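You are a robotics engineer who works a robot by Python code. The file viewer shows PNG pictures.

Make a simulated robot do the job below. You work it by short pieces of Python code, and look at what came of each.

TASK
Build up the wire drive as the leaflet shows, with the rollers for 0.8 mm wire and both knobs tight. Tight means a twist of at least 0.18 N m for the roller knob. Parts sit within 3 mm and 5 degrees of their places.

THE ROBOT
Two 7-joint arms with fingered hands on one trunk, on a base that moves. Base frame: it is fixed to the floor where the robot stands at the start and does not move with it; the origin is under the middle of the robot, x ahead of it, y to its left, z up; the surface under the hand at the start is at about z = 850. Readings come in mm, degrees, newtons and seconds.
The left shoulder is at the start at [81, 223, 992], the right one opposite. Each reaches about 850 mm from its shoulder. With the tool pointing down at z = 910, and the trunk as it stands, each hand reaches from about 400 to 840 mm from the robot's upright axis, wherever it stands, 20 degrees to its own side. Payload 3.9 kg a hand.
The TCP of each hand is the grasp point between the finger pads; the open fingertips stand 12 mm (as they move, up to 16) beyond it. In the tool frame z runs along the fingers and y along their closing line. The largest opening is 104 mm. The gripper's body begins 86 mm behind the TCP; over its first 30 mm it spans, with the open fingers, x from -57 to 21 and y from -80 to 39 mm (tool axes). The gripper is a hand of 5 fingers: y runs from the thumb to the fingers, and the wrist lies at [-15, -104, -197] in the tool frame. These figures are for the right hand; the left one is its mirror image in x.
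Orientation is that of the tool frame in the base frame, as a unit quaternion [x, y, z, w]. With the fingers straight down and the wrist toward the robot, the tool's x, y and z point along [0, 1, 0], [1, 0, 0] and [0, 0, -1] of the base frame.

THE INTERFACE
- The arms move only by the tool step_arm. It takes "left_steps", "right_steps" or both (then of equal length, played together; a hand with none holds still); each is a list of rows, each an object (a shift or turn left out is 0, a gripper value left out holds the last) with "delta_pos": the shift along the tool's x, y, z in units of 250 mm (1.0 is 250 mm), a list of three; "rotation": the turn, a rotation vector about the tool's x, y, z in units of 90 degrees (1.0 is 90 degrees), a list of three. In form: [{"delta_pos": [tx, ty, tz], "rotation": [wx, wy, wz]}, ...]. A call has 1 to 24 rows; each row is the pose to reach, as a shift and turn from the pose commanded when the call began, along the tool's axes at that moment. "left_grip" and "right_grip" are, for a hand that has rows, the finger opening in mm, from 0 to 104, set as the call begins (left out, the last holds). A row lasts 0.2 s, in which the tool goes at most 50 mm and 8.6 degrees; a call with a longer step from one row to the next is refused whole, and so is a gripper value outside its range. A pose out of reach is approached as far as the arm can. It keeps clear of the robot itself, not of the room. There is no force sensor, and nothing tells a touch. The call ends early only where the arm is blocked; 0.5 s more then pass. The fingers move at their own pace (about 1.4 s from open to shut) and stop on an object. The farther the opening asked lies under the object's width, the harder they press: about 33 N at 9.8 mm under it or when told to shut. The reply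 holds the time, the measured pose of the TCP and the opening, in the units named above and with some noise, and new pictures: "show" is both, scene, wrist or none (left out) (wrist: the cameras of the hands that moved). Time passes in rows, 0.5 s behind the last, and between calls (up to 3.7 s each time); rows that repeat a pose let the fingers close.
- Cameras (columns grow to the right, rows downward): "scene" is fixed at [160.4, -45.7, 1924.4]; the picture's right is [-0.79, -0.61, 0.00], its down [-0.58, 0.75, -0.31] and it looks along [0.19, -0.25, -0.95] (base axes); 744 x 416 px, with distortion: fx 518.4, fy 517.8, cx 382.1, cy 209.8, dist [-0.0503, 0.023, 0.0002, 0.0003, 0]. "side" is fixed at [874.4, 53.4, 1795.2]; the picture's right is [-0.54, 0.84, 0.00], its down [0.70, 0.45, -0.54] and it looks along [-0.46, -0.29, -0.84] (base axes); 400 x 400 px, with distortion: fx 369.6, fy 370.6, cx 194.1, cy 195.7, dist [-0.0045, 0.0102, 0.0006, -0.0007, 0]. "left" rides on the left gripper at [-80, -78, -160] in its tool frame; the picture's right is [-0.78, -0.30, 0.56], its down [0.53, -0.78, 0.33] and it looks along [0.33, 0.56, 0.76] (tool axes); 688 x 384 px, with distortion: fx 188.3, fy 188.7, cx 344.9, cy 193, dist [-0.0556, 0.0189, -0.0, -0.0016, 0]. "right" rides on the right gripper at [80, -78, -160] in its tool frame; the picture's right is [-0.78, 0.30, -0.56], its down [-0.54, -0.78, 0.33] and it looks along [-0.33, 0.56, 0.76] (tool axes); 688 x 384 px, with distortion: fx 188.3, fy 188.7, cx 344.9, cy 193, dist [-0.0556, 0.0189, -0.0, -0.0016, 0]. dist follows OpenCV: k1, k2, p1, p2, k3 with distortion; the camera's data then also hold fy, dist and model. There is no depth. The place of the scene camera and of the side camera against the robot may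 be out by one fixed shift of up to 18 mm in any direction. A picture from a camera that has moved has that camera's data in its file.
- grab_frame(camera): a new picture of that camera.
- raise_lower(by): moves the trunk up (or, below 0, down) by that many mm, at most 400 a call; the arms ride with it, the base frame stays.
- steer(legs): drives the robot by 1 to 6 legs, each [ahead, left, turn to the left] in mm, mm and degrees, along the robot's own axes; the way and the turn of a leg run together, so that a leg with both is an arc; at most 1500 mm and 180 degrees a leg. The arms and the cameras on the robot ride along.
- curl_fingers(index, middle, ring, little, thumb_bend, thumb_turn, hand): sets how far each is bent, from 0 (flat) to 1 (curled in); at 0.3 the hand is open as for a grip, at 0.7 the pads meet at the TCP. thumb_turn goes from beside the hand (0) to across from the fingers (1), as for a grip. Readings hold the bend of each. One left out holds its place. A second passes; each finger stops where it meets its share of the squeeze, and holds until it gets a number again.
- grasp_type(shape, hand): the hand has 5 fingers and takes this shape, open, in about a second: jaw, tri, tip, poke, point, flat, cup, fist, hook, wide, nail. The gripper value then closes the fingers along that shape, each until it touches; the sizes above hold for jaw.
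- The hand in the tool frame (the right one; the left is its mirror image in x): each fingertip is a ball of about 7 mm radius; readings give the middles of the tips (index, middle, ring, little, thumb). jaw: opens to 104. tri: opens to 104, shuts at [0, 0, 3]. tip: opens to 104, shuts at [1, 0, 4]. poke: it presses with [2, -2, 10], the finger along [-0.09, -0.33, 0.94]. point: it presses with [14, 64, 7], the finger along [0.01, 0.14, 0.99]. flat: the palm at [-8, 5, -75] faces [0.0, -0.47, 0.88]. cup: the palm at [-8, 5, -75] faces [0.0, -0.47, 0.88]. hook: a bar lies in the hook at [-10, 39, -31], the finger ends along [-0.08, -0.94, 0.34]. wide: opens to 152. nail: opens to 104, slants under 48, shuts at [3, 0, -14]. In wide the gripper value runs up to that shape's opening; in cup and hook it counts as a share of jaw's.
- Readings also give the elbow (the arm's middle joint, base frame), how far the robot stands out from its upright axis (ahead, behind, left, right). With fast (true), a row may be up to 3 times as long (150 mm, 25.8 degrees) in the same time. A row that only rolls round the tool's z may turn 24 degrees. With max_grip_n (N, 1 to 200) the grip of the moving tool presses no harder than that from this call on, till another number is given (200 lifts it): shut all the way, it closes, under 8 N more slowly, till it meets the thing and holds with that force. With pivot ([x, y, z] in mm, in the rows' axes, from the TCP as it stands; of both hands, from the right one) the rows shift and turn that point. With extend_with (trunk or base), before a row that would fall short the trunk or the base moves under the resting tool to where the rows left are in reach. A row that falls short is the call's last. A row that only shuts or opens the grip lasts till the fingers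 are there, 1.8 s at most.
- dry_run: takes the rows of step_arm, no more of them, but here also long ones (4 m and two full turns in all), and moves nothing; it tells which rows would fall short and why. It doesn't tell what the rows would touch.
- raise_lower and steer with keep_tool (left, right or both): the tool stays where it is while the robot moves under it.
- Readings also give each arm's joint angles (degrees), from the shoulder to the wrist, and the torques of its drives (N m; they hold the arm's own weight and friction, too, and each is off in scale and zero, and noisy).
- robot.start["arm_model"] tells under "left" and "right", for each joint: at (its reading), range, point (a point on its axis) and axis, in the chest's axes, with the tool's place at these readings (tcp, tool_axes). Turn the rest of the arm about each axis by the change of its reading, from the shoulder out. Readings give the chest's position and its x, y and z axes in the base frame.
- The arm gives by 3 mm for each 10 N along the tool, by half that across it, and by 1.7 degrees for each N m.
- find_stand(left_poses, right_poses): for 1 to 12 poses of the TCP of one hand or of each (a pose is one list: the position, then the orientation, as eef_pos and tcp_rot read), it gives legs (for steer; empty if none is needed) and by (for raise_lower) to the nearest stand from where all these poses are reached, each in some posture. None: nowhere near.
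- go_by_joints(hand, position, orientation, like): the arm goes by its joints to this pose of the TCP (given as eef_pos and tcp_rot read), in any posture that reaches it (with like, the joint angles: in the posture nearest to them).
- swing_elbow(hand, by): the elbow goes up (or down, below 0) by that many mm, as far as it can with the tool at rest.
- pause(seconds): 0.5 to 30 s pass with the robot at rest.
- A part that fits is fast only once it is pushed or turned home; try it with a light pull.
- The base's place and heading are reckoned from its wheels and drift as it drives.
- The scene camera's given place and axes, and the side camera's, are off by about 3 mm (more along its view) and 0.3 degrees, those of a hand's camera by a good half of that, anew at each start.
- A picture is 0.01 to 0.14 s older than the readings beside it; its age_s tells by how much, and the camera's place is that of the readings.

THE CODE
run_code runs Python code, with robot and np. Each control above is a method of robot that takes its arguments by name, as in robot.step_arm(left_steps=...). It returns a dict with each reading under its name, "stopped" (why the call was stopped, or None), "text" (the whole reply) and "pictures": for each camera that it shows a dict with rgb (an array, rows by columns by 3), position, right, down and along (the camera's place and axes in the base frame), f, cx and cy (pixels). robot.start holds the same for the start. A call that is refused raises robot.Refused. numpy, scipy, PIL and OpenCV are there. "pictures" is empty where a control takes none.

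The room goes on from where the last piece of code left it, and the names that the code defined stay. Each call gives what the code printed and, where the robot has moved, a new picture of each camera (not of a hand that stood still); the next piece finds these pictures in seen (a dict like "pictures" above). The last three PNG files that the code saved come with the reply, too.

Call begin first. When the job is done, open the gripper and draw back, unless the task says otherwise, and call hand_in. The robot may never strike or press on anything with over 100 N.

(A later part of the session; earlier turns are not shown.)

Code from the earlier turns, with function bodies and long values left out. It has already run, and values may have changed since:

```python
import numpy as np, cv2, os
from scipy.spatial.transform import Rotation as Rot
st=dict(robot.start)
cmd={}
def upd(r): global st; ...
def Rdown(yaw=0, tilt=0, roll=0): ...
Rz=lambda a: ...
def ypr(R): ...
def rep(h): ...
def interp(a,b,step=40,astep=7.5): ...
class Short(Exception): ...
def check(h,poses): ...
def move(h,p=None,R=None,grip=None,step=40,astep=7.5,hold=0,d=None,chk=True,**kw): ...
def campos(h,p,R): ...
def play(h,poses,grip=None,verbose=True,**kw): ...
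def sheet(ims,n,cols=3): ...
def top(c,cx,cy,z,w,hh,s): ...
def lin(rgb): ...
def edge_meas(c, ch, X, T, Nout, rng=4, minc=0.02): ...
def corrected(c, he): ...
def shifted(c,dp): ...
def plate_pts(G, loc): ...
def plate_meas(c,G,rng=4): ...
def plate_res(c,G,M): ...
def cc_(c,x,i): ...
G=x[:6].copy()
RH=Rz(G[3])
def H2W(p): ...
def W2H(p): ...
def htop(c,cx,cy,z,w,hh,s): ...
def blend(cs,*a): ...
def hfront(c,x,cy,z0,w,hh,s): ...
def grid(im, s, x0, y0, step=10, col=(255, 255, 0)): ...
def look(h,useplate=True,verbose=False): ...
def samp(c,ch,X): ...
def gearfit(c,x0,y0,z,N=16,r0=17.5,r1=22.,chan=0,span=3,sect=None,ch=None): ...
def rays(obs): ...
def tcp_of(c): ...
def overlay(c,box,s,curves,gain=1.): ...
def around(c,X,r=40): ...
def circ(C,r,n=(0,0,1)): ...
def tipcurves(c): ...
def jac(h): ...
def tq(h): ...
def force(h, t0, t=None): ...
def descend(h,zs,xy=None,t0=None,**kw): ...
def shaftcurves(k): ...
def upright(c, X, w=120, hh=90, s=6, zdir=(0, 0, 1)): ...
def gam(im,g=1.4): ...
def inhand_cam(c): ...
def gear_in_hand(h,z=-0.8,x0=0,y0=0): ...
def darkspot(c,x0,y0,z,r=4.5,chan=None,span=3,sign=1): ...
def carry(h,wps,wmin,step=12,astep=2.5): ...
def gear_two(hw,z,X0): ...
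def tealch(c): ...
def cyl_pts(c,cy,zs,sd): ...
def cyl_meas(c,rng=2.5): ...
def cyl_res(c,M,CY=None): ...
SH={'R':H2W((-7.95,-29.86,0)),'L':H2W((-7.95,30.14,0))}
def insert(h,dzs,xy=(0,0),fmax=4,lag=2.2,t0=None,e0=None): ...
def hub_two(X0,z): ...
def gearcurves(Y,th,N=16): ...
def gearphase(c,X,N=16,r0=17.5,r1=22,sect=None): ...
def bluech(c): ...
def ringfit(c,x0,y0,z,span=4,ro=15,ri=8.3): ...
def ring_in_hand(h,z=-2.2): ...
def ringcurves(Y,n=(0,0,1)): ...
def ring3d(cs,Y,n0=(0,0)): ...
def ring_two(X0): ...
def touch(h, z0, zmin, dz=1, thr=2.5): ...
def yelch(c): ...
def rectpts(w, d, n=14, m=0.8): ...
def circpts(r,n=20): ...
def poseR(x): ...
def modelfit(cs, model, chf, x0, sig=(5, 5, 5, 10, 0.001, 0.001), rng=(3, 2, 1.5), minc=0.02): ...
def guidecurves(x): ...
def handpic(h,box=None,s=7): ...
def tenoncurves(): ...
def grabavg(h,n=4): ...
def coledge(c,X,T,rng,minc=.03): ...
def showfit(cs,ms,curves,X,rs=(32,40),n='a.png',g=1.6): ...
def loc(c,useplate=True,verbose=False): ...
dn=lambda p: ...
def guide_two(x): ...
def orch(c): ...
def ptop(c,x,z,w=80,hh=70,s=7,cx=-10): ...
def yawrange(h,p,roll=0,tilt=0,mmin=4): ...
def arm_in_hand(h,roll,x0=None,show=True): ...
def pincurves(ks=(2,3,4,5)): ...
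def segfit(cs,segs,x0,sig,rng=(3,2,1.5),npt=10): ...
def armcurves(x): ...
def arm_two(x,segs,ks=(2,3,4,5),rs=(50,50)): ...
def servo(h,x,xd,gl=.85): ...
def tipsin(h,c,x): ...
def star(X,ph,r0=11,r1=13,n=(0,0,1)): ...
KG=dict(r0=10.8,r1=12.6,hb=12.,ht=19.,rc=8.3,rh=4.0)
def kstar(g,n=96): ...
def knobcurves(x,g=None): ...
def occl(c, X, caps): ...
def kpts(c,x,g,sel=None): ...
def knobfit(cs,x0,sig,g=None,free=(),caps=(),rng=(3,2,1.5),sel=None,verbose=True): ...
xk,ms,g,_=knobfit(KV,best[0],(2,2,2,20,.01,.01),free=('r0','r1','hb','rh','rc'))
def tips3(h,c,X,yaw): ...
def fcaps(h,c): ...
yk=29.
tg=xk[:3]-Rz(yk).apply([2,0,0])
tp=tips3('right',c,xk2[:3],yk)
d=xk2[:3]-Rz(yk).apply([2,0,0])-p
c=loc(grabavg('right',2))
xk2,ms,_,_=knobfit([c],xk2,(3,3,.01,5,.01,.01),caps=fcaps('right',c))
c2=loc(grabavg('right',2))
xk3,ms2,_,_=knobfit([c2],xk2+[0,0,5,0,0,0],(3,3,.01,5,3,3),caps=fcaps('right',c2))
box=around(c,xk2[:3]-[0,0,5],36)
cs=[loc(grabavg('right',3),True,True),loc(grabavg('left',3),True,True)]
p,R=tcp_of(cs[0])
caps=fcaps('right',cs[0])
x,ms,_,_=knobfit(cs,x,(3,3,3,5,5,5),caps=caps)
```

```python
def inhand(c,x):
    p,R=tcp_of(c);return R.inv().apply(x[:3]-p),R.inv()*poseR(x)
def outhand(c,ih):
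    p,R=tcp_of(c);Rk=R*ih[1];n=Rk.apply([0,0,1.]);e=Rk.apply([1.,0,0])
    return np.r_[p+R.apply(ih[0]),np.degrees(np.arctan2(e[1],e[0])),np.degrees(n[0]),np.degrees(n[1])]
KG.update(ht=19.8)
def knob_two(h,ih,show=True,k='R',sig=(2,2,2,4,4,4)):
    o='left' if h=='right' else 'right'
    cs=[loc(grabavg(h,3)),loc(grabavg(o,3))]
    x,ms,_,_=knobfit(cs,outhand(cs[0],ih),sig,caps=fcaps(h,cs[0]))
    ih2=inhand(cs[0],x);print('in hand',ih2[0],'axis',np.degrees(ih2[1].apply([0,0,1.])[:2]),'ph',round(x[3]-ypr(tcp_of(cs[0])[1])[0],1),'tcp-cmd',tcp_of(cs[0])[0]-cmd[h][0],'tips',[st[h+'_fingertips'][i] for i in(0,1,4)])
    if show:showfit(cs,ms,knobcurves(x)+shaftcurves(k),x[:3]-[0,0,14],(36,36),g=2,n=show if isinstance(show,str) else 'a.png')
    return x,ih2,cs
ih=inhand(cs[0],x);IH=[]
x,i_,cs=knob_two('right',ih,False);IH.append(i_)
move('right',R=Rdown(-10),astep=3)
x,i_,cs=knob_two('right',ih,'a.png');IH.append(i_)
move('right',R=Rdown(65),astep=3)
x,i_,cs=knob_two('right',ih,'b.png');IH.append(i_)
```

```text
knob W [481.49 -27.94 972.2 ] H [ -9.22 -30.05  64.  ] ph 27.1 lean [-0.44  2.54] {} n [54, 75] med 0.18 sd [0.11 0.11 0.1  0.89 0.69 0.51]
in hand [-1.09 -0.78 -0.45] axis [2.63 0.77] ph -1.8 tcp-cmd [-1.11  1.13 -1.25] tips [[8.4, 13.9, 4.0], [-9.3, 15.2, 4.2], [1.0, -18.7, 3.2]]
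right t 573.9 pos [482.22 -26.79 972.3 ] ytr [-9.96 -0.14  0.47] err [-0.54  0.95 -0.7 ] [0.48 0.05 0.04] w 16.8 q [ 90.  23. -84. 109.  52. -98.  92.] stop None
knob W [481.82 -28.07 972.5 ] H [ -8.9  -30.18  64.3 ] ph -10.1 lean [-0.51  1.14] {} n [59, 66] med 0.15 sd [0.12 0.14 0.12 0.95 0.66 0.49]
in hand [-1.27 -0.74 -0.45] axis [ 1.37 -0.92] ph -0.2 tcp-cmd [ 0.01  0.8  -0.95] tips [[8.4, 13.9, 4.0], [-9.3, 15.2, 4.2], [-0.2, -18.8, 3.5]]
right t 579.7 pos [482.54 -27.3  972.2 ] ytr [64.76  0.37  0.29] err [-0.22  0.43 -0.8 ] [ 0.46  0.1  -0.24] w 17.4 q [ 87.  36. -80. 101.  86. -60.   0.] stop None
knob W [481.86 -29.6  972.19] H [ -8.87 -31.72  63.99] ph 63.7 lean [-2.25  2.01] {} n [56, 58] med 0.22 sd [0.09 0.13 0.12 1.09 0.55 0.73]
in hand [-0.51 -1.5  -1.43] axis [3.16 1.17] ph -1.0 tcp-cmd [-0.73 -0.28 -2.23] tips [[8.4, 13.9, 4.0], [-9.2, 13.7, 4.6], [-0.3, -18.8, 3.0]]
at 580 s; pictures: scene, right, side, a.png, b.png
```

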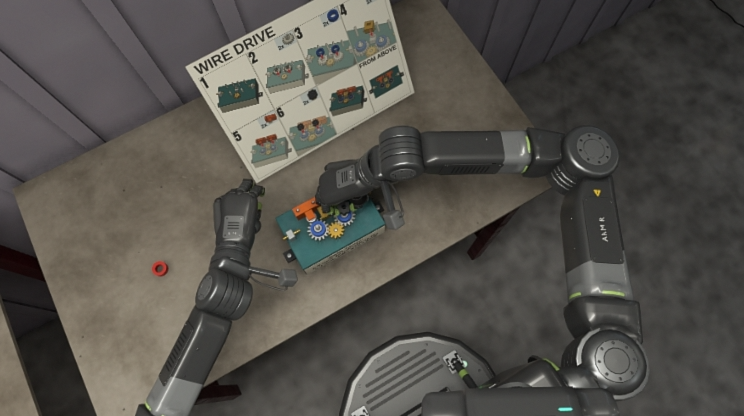

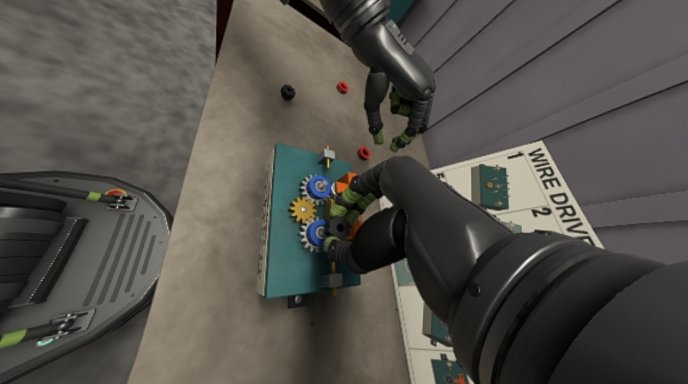

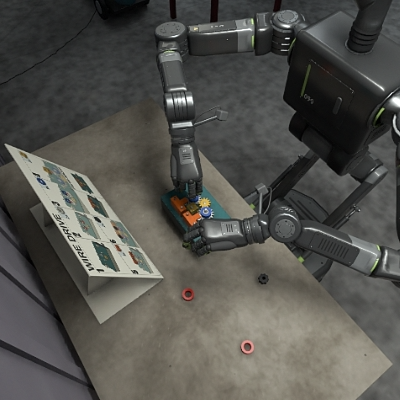

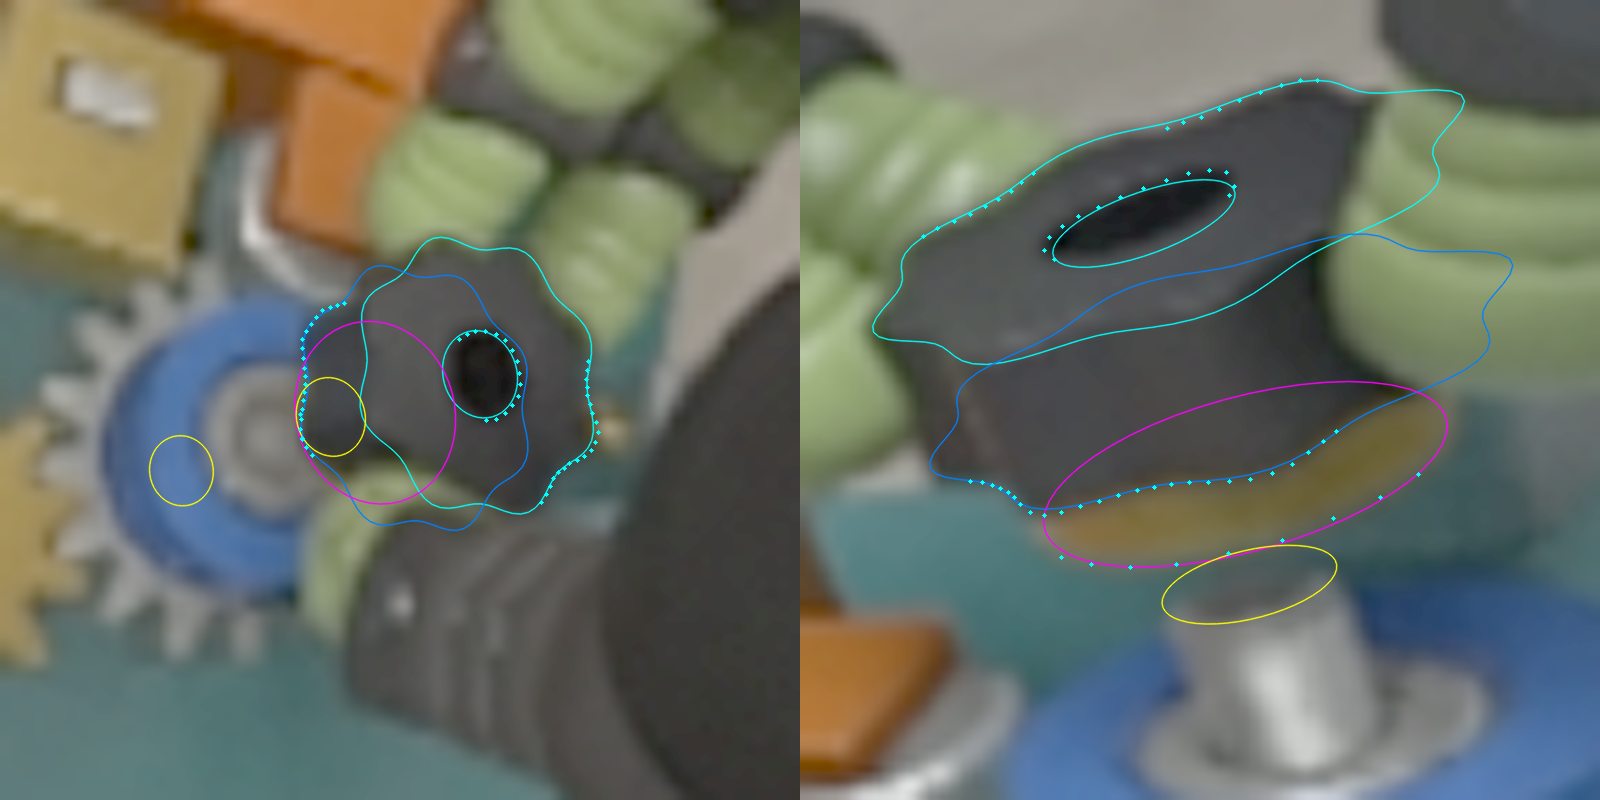

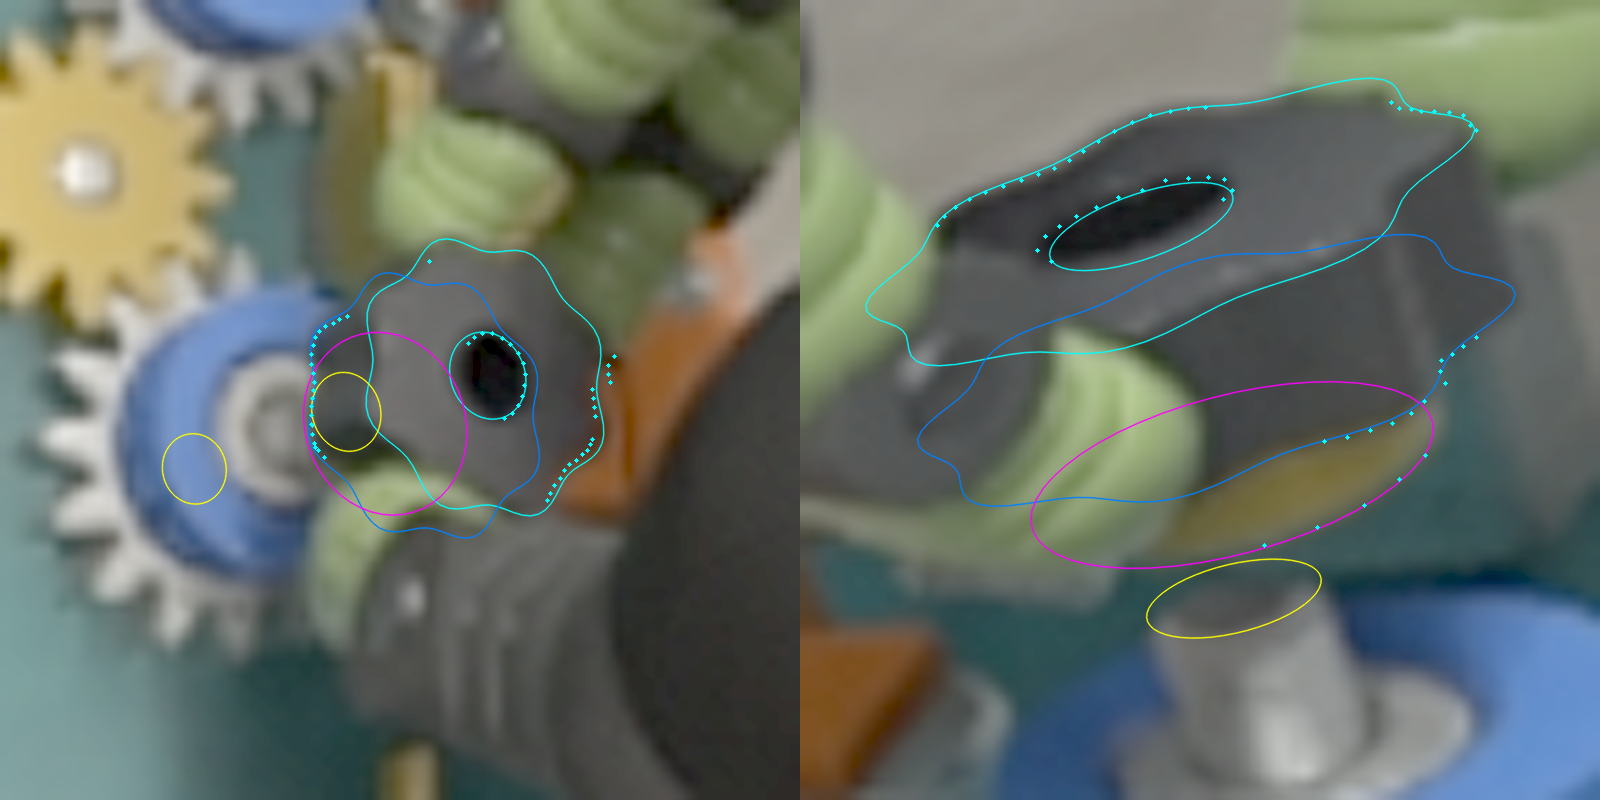

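```python
ihp=np.array([-1.0,-0.9,-0.7]);ihn=np.array([np.radians(1.5),0,-1.]);ihn/=np.linalg.norm(ihn)
def lean_fix(n):
    v=Rdown(0).apply(n);a=np.cross(v,[0,0,1.]);return Rot.from_rotvec(a)
RL=lean_fix(ihn)
def Rs_(psi):return Rz(psi)*RL*Rdown(0)
def kpose(k,psi,ztop,corr=(0,0,0)):
    R=Rs_(psi);return np.r_[SH[k][:2],G[2]+ztop]-R.apply(ihp)+np.array(corr,float),R
def knob_now(h,c):
    p,R=tcp_of(c);t=p+R.apply(ihp);n=R.apply(ihn);return W2H(t),W2H(t-n*KG['ht']),np.degrees(n[:2])
print(W2H(SH['R']),W2H(SH['L']))
for psi in (90,120,150):
    move('right',*kpose('R',psi,64),astep=4)
    c=look('right',True,True);print(psi,knob_now('right',c))
t,b,n=knob_now('right',c)
corr=np.r_[RH.apply(W2H(SH['R'])-b)[:2],64-t[2]];print(corr)
move('right',*kpose('R',150,58,corr),step=3)
c=look('right',True,True);print(knob_now('right',c))
cl=loc(grabavg('left',3))
x=outhand(c,(ihp,IH[0][1]))
showfit([c,cl],[None,None],knobcurves(x)+shaftcurves('R'),x[:3]-[0,0,14],(36,45),g=2)
```

```text
[ -7.95 -29.86   0.  ] [-7.95 30.14  0.  ]
right t 581.5 pos [480.88 -25.61 971.1 ] ytr [90.05  0.5   1.62] err [-0.87  1.23 -0.43] [0.5  0.12 0.03] w 17.0 q [ 84.  31. -76.  88. 105. -69. -36.] stop None
loc right (31, 0, 1) [ 0.06 -0.5  -0.62 -0.03  0.01 -0.01] sd [0.36 0.48 0.69] pts [[0.0, -0.0]] pinion 0.3
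90 (array([ -8.55, -29.7 ,  62.07]), array([ -8.55, -29.54,  42.27]), array([ 0.  , -0.48]))
right t 583.4 pos [480.38 -26.78 971.2 ] ytr [119.76   0.33   1.59] err [-1.05  0.68 -0.33] [ 0.25  0.24 -0.25] w 17.0 q [ 85.  22. -74.  72. 114. -88. -68.] stop None
loc right (70, 0, 0) [ 0.12 -1.08  0.6  -0.04 -0.02 -0.03] sd [0.31 0.93 0.51] pts [] pinion None
120 (array([ -9.01, -28.6 ,  61.11]), array([ -9.08, -28.49,  41.31]), array([ 0.19, -0.31]))
right t 585.4 pos [480.39 -27.32 971.6 ] ytr [149.76   0.41   1.56] err [-1.08  0.85  0.07] [ 0.15  0.38 -0.26] w 16.9 q [  87.   11.  -76.   57.  116. -107.  -97.] stop None
loc right (97, 0, 0) [-0.03 -1.73 -0.36 -0.03  0.   -0.05] sd [0.3  0.7  0.32] pts [] pinion None
150 (array([ -9.01, -29.94,  62.24]), array([ -9.13, -29.82,  42.44]), array([ 0.35, -0.33]))
[ 1.18 -0.03  1.76]
right t 586.2 pos [481.73 -26.12 965.5 ] ytr [150.12   0.41   1.55] err [-0.92  2.07 -1.78] [0.16 0.38 0.11] w 16.9 q [  90.   12.  -81.   56.  119. -104.  -98.] stop None
loc right (102, 0, 0) [-0.44 -1.13 -0.75 -0.03  0.01 -0.02] sd [0.3  0.66 0.31] pts [] pinion None
(array([ -8.14, -29.76,  57.38]), array([ -8.23, -29.7 ,  37.58]), array([ 0.25, -0.15]))
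at 586 s; pictures: scene, right, side, a.png
```

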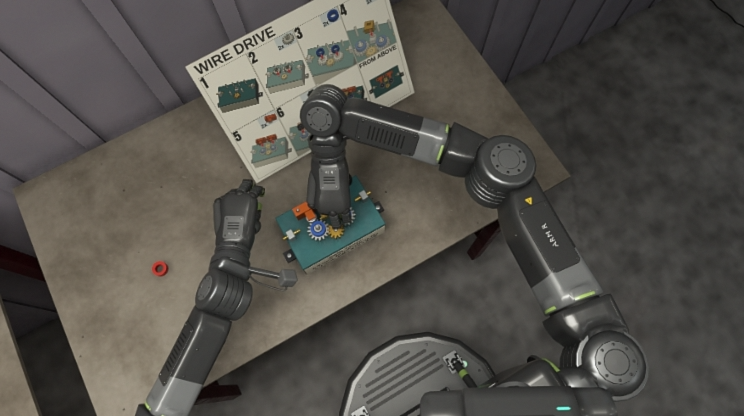

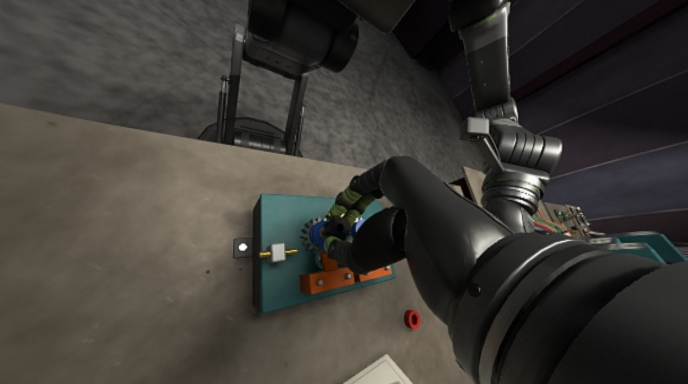

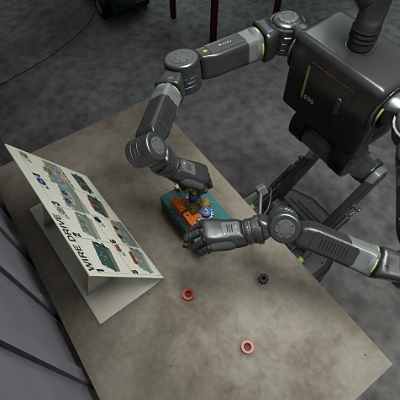

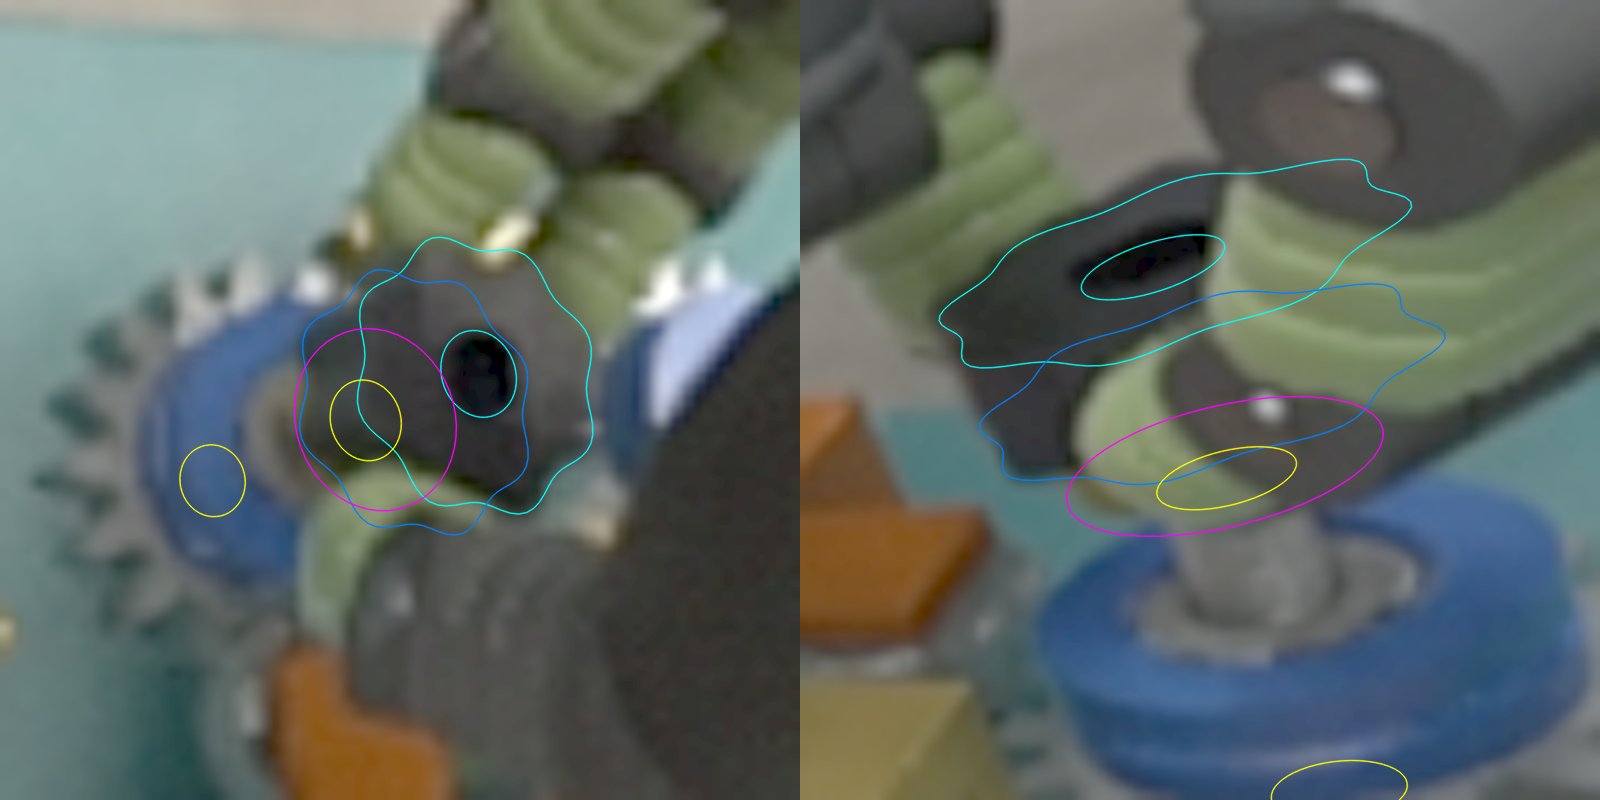

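```python
def hole(cl,k,z0):
    # height of the knob's top from its hole in the observer's picture, the knob taken as centred on the shaft
    im=lin(cl['rgb']).mean(2);ph=np.linspace(0,2*np.pi,40,endpoint=False);N=np.c_[np.cos(ph),np.sin(ph),0*ph]
    d=cl['position']-SH[k];e=np.array([-d[1],d[0],0]);e/=np.linalg.norm(e)
    def f(v):
        C=np.r_[SH[k][:2],G[2]+v[0]]+e*v[1];dd=samp(cl,im,C+N*5.3)-samp(cl,im,C+N*2.8);return -np.mean(np.clip(dd,-.03,.03))
    b=min((f((z,s)),z,s) for z in np.arange(z0-5,z0+5,.25) for s in np.arange(-2,2.1,.25))
    return round(b[1],2),round(b[2],2),round(-b[0]/.03,2)
print(hole(cl,'R',57))
zt=58;t0=None;ts=[]
for i in range(12):
    zt-=0.9
    move('right',*kpose('R',150,zt,corr),step=2,verbose=False)
    if i<2:ts.append(tq('right'));t0=np.mean(ts,0)
    F=force('right',t0);cl=look('left');c=look('right')
    print(round(zt,1),'F',F.round(1),'hand says',knob_now('right',c)[0].round(1),'hole',hole(cl,'R',zt),'w',st['right_width'])
    if -F[2]>3.0:break
x=outhand(c,(ihp,IH[0][1]))
showfit([c,cl],[None,None],knobcurves(x)+shaftcurves('R'),x[:3]-[0,0,14],(36,45),g=2)
```

```text
(np.float64(58.25), np.float64(-0.75), np.float32(1.0))
57.1 F [0. 0. 0.] hand says [ -8.7 -30.   57.1] hole (np.float64(57.6), np.float64(0.5), np.float32(1.0)) w 16.9
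56.2 F [ 0.  -0.1  0.1] hand says [ -8.6 -30.1  57.1] hole (np.float64(57.7), np.float64(0.0), np.float32(1.0)) w 17.0
55.3 F [ 0.2 -0.2 -0.1] hand says [ -8.  -30.2  56.1] hole (np.float64(57.05), np.float64(-0.25), np.float32(1.0)) w 17.1
54.4 F [ 0.3 -0.  -0.3] hand says [ -8.2 -29.5  54.7] hole (np.float64(55.4), np.float64(0.5), np.float32(1.0)) w 17.1
53.5 F [ 0.5 -0.3  0.5] hand says [ -8.1 -30.3  54.5] hole (np.float64(55.25), np.float64(1.0), np.float32(1.0)) w 15.4
52.6 F [ 0.2 -0.7  0.6] hand says [ -7.6 -29.9  53.1] hole (np.float64(53.6), np.float64(-0.25), np.float32(1.0)) w 15.3
51.7 F [ 0.2 -0.5  0.3] hand says [ -8.1 -29.7  51.9] hole (np.float64(52.45), np.float64(0.25), np.float32(1.0)) w 15.3
50.8 F [ 0.8 -0.9  0.5] hand says [ -7.6 -29.6  51.1] hole (np.float64(51.8), np.float64(0.25), np.float32(0.99)) w 15.3
49.9 F [-0.4 -0.1 -0.4] hand says [ -8.2 -29.6  49.8] hole (np.float64(49.9), np.float64(0.5), np.float32(1.0)) w 15.3
49.0 F [-0.2  0.  -0.3] hand says [ -8.4 -29.2  48.6] hole (np.float64(48.25), np.float64(0.5), np.float32(1.0)) w 15.1
48.1 F [-0.2 -0.6  0.3] hand says [ -8.3 -29.9  48.6] hole (np.float64(49.35), np.float64(0.5), np.float32(1.0)) w 16.0
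47.2 F [ 0.7 -2.  -0.1] hand says [ -8.1 -29.3  47.6] hole (np.float64(47.7), np.float64(0.0), np.float32(1.0)) w 16.1
at 592 s; pictures: scene, right, side, a.png
```

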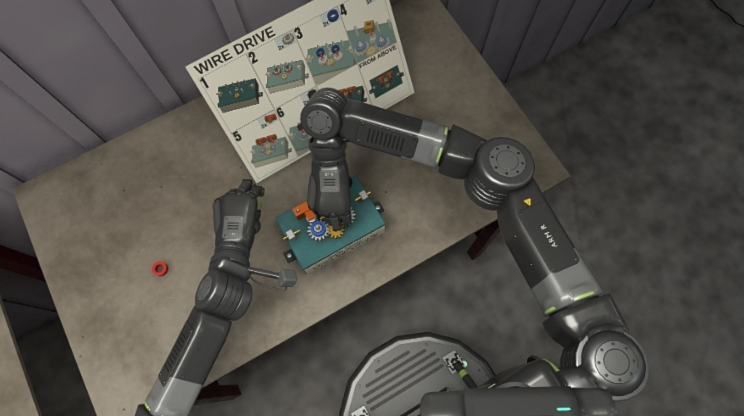

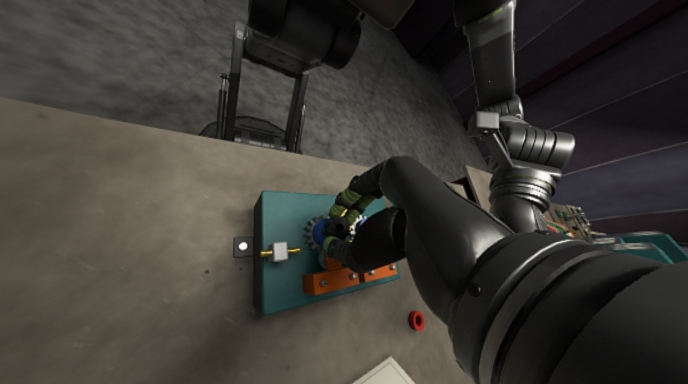

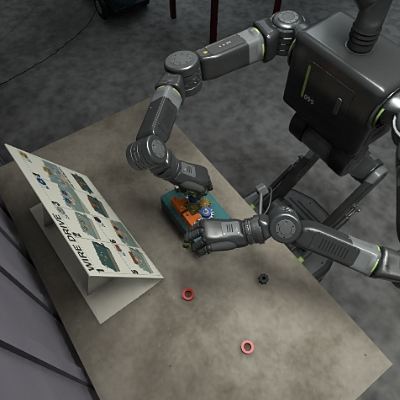

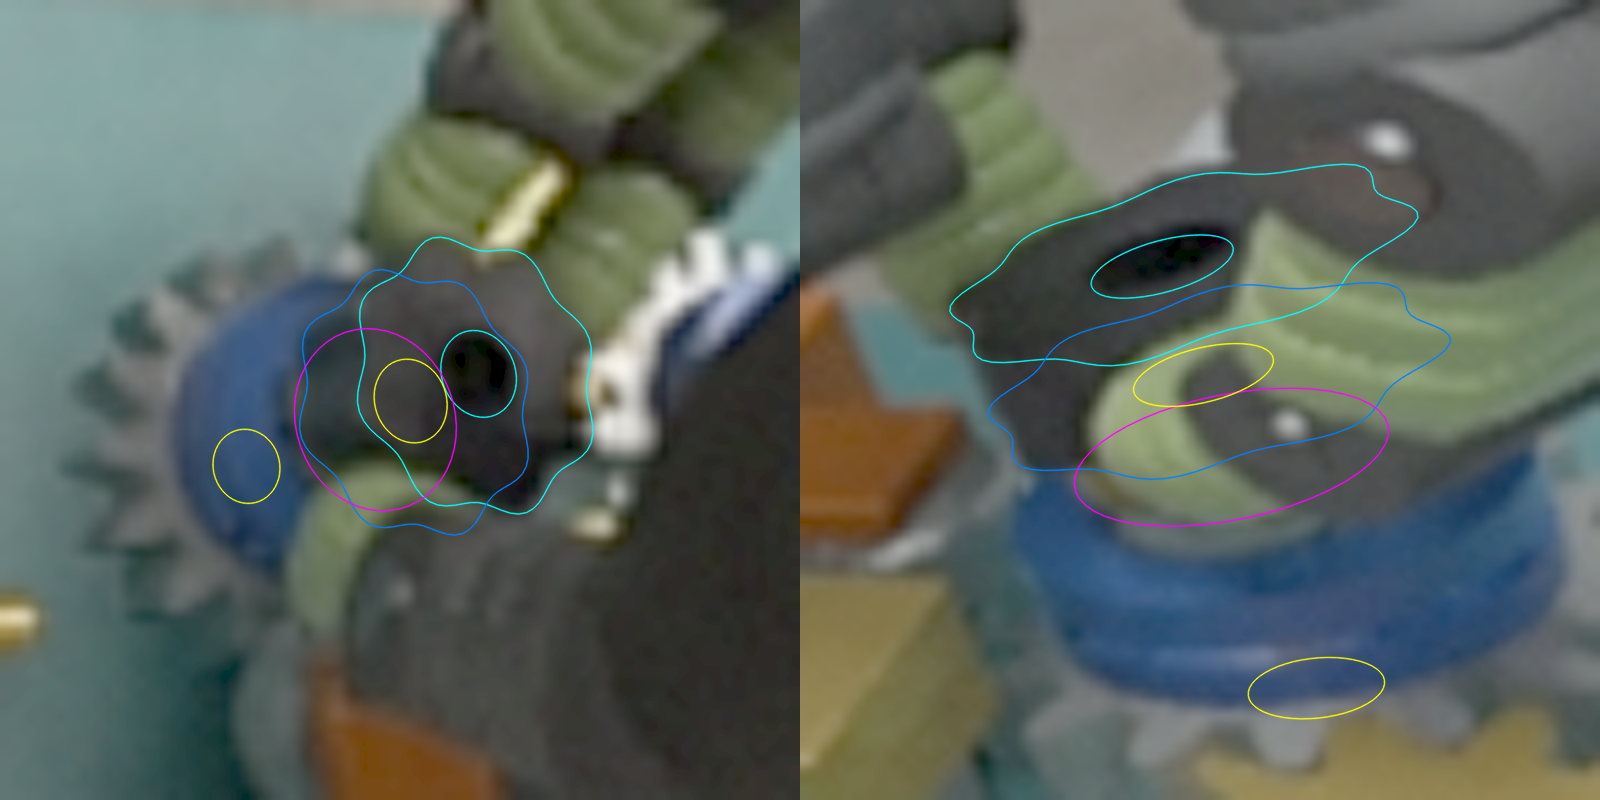

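```python
for i in range(8):
    zt-=0.8
    move('right',*kpose('R',150,zt,corr),step=2,verbose=False)
    F=force('right',t0);cl=look('left');c=look('right')
    print(round(zt,1),'F',F.round(1),'hand says',knob_now('right',c)[0].round(1),'hole',[float(v) for v in hole(cl,'R',47)],'w',st['right_width'],st['right_fingertips'][0],st['right_fingertips'][4])
    if -F[2]>2.0:break
x=outhand(c,(ihp,IH[0][1]))
showfit([c,cl],[None,None],knobcurves(x)+shaftcurves('R'),x[:3]-[0,0,14],(36,45),g=2)
```

```text
46.4 F [ 0.5 -2.  -2.5] hand says [ -8.1 -29.5  47.4] hole [48.0, 0.25, 1.0] w 16.3 [8.0, 13.9, 3.3] [0.8, -19.3, 3.2]
at 592 s; pictures: scene, side, a.png
```

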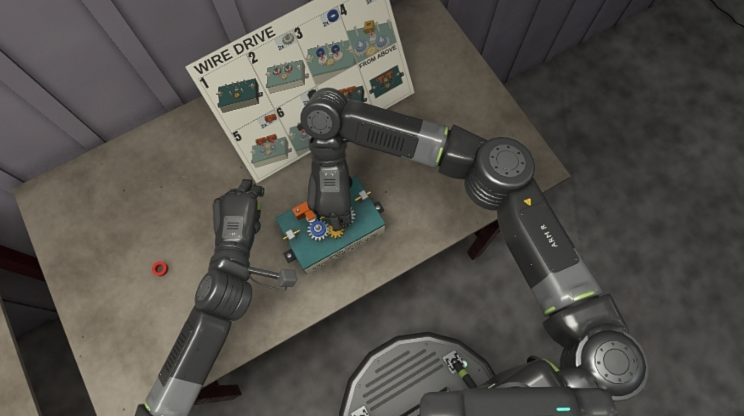

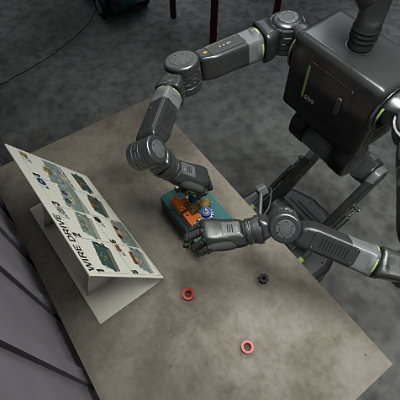

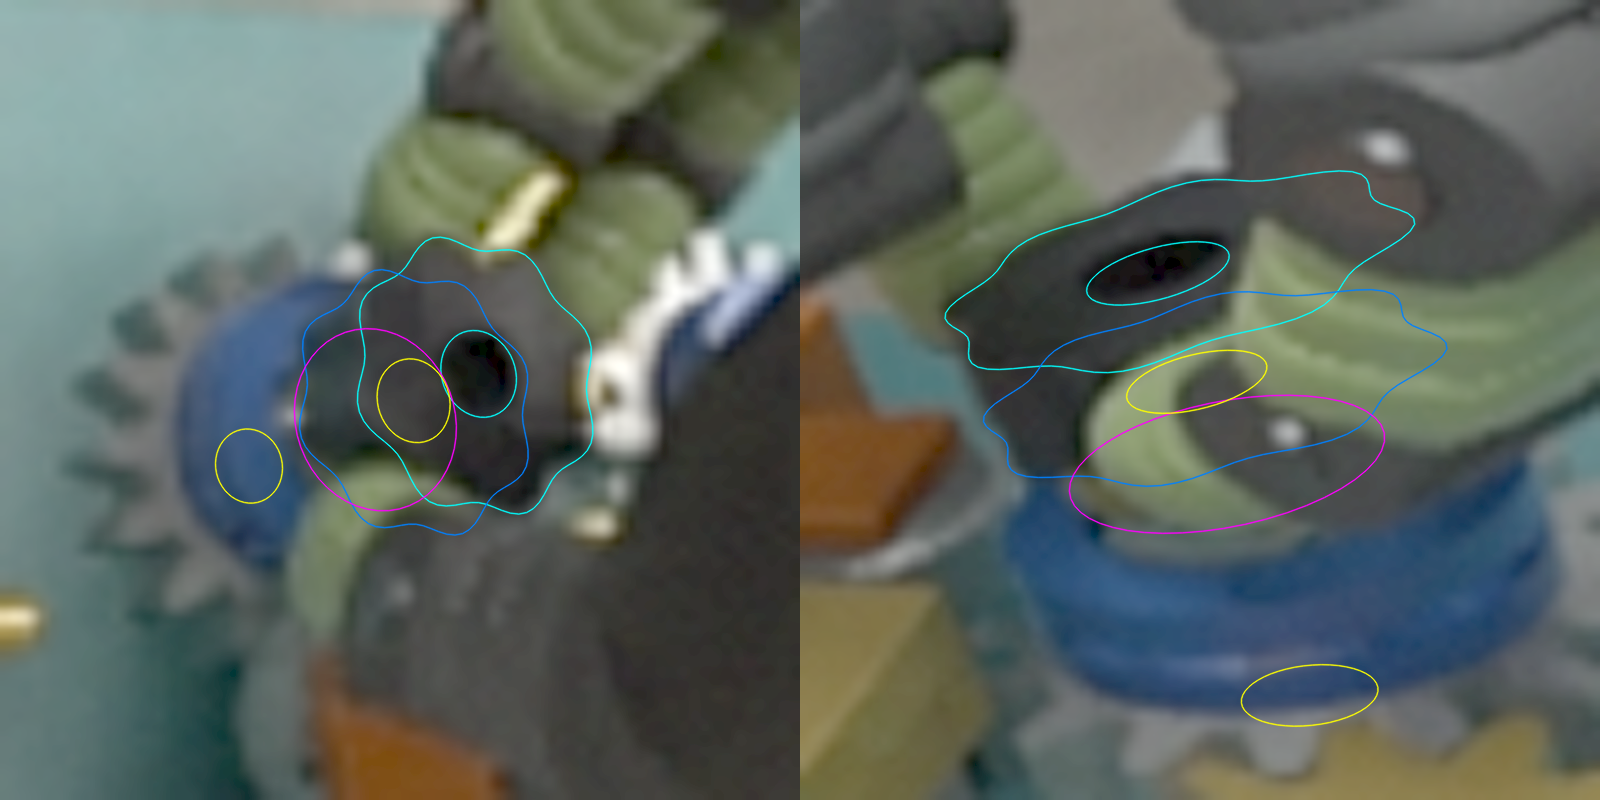

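```python
def kphase(c,k,z):
    # lobe phase of the knob on shaft k (top at H z) in W, mod 45
    caps=fcaps(c['hand'],c)
    rs=[knobfit([c],np.r_[SH[k][:2],G[2]+z,ph,0,0],(1,1,.5,15,.5,.5),caps=caps,verbose=False,rng=(2.5,1.5)) for ph in (0,15,30)]
    r=min(rs,key=lambda r:r[3]);return r[0],r[3]
corr=np.array([1.0,-0.2,1.7]);LOG=[];pics=[]
for psi in (120,90,60,30,0,-30):
    move('right',*kpose('R',psi,zt,corr),astep=3,verbose=False,chk=False)
    c=look('right');cl=look('left');x,q_=kphase(c,'R',47.5);hy=ypr(tcp_of(c)[1])[0]
    print(psi,'hand',knob_now('right',c)[0].round(1),'hole',[float(v) for v in hole(cl,'R',47)],'rel phase',round((x[3]-hy+22.5)%45-22.5,1),round(q_,2),'w',st['right_width'],[st['right_fingertips'][i] for i in(0,1,4)],tq('right')[4:])
    pics.append(overlay(c,(300,188,372,260),7,[],2))
    X=np.r_[SH['R'][:2],G[2]+35];LOG.append(gam(upright(cl,X,56,56,9),1.8))
sheet(pics,'a.png',3);sheet(LOG,'b.png',3)
```

```text
120 hand [ -8.3 -30.4  47. ] hole [51.5, 0.75, 0.5799999833106995] rel phase -2.5 0.2 w 17.5 [[8.0, 13.9, 3.3], [-9.8, 13.8, 4.9], [0.2, -19.2, 3.3]] [ 0.51 -0.42  0.19]
90 hand [ -7.9 -29.9  46.3] hole [43.25, -2.0, 0.5899999737739563] rel phase 0.4 0.22 w 17.2 [[8.0, 13.9, 3.3], [-9.4, 15.5, 3.8], [0.2, -19.2, 3.3]] [-0.06  0.39 -0.04]
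60 hand [ -8.1 -29.8  46.8] hole [47.0, -0.25, 1.0] rel phase 7.0 0.28 w 17.0 [[8.0, 13.9, 3.3], [-9.5, 13.4, 4.0], [0.2, -19.2, 3.3]] [-0.11  0.57  0.06]
30 hand [ -8.  -30.1  47.4] hole [47.25, -0.25, 1.0] rel phase -0.5 0.19 w 14.9 [[8.9, 14.2, 4.2], [-8.6, 15.2, 3.1], [0.2, -19.2, 3.3]] [-0.19  0.27  0.09]
0 hand [ -7.7 -30.   47.3] hole [47.0, 0.0, 1.0] rel phase 5.3 0.11 w 16.2 [[8.9, 14.2, 4.2], [-7.8, 13.9, 3.4], [0.9, -18.2, 3.4]] [-0.65  0.58  0.22]
-30 hand [ -7.5 -30.1  47.4] hole [48.0, -1.25, 1.0] rel phase 3.4 0.25 w 16.3 [[8.9, 14.2, 4.2], [-7.8, 13.9, 3.4], [0.9, -18.2, 3.4]] [-0.55  0.4   0.15]
at 607 s; pictures: scene, right, side, a.png, b.png
```

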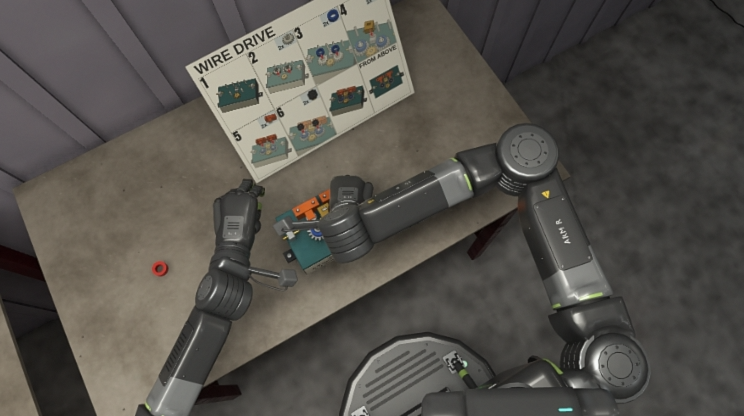

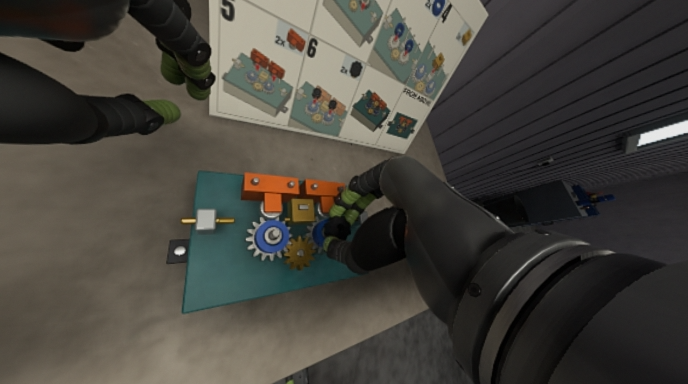

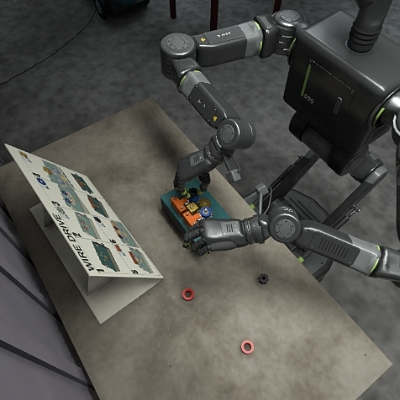

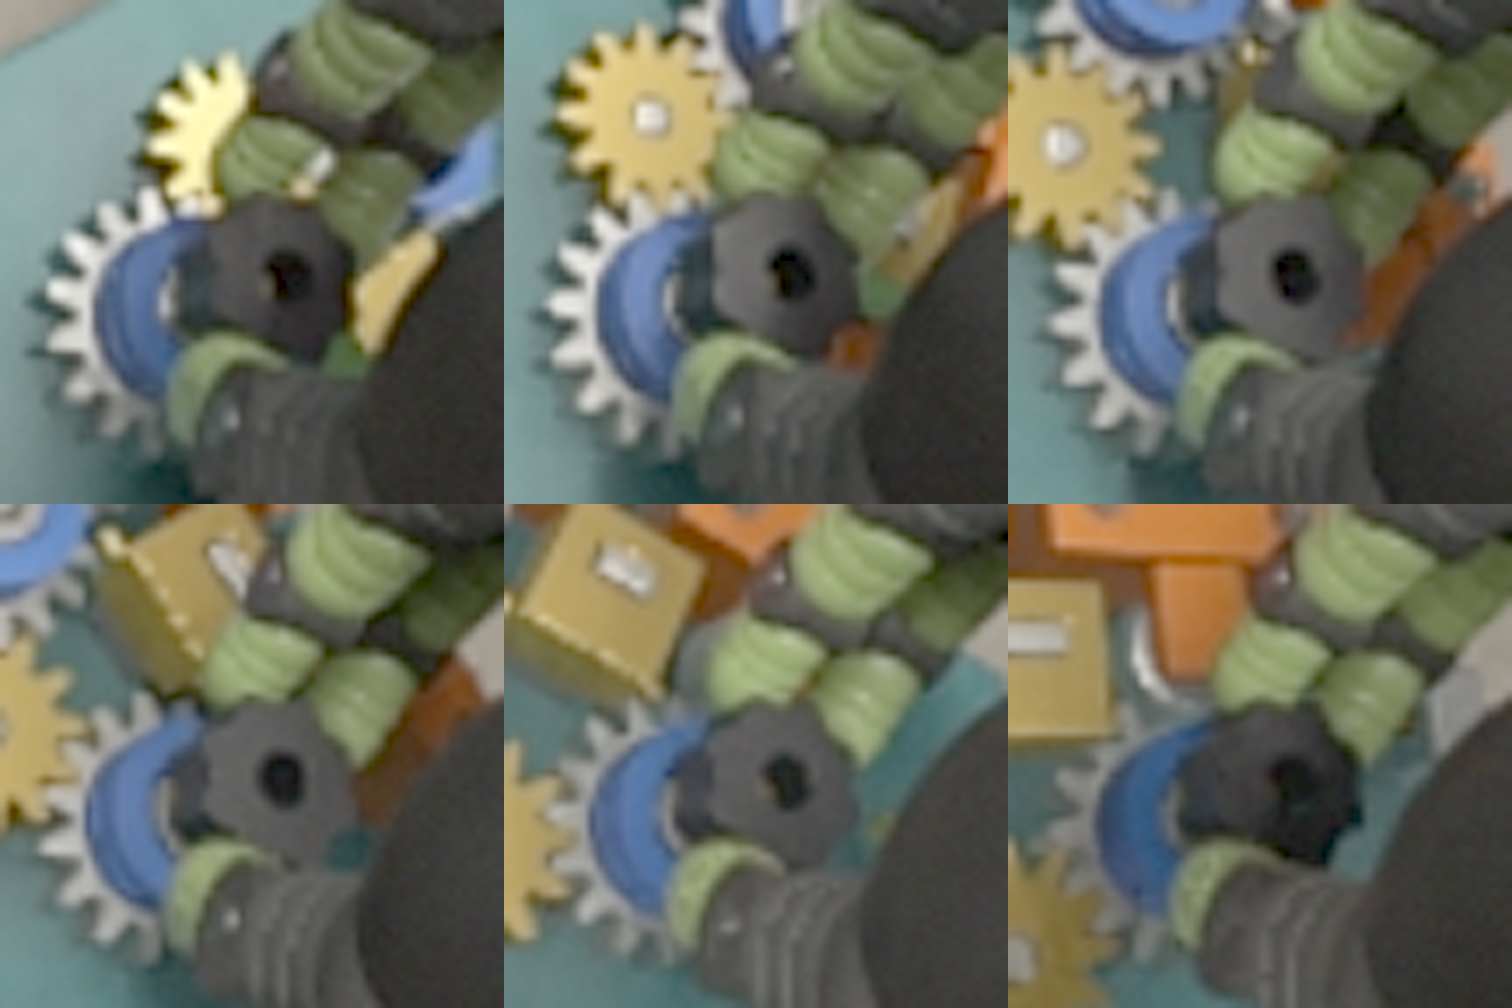

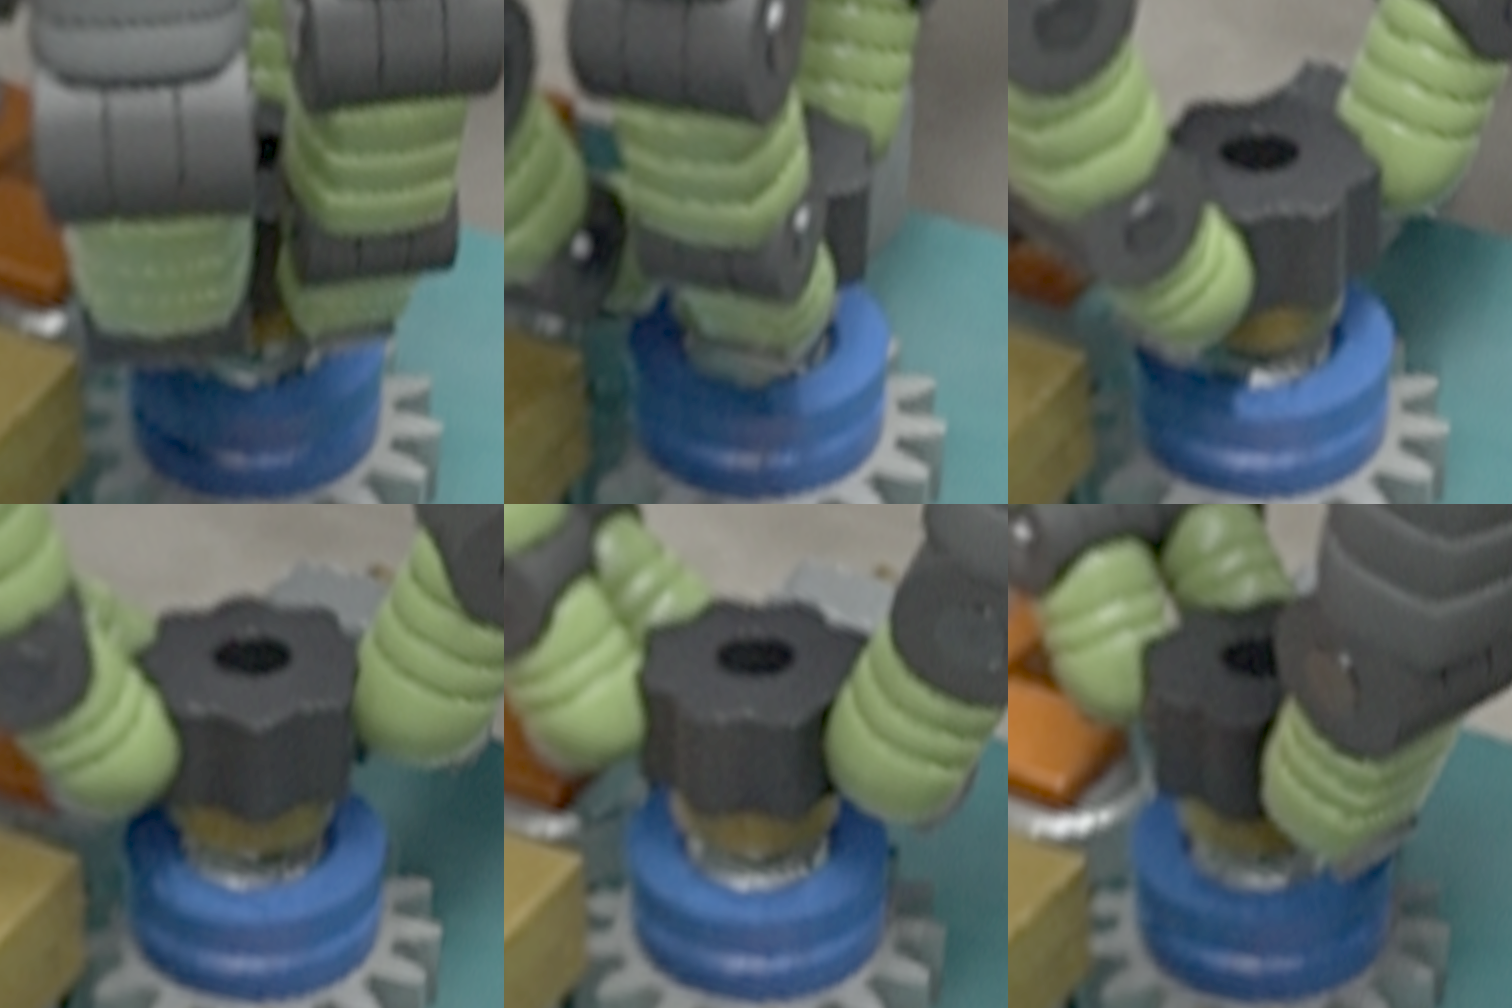

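```python
def kmeas(h,k,z0,show=None):
    o='left' if h=='right' else 'right'
    c=loc(grabavg(h,2));cl=loc(grabavg(o,3));caps=fcaps(h,c)
    rs=[knobfit([c,cl],np.r_[SH[k][:2],G[2]+z0,ph,0,0],(.4,.4,2,15,.7,.7),caps=caps,verbose=False,rng=(3,2,1.5)) for ph in (0,15,30)]
    r=min(rs,key=lambda r:r[3]);x=r[0];hy=ypr(tcp_of(c)[1])[0]
    print('knob',k,'H',W2H(x[:3]),'phase',round(x[3]%45,1),'rel',round((x[3]-hy+22.5)%45-22.5,1),'lean',x[4:].round(1),'cost',round(r[3],2),'hand',knob_now(h,c)[0].round(1),round(hy,1),'w',st[h+'_width'])
    if show:showfit([c,cl],r[1],knobcurves(x),x[:3]-[0,0,12],(36,45),g=2,n=show)
    return x,c,cl
def turn(h,k,p0,p1,z0,z1,corr,astep=4,**kw):
    n=int(np.ceil(abs(p1-p0)/astep));play(h,[kpose(k,p0+(p1-p0)*u,z0+(z1-z0)*u,corr) for u in np.arange(1,n+1)/n],verbose=False,**kw)
move('right',grip=38,hold=4,verbose=False)
turn('right','R',-30,15,zt,47,corr,7)
x,c,cl=kmeas('right','R',47,'a.png')
turn('right','R',15,150,47,47,corr,7)
move('right',grip=0,hold=10,max_grip_n=7)
turn('right','R',150,15,47,46.0,corr,4)
x,c,cl=kmeas('right','R',46.5,'b.png')
```

```text
knob R H [ -7.88 -30.01  47.04] phase 17.0 rel 1.8 lean [-1.1  1.7] cost 0.25 hand [ -7.9 -30.   47.2] 15.1 w 35.9
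right t 618.1 pos [481.5 -27.4 955.2] ytr [149.75   0.33   0.98] err [-0.97  0.96 -1.03] [ 0.62  0.02 -0.25] w 18.0 q [  88.   12.  -82.   57.  119. -103.  -99.] stop None
knob R H [ -7.86 -30.    46.53] phase 20.3 rel 5.1 lean [-0.2  2.2] cost 0.21 hand [ -7.7 -29.3  46.7] 15.2 w 16.6
at 626 s; pictures: scene, right, side, a.png, b.png
```

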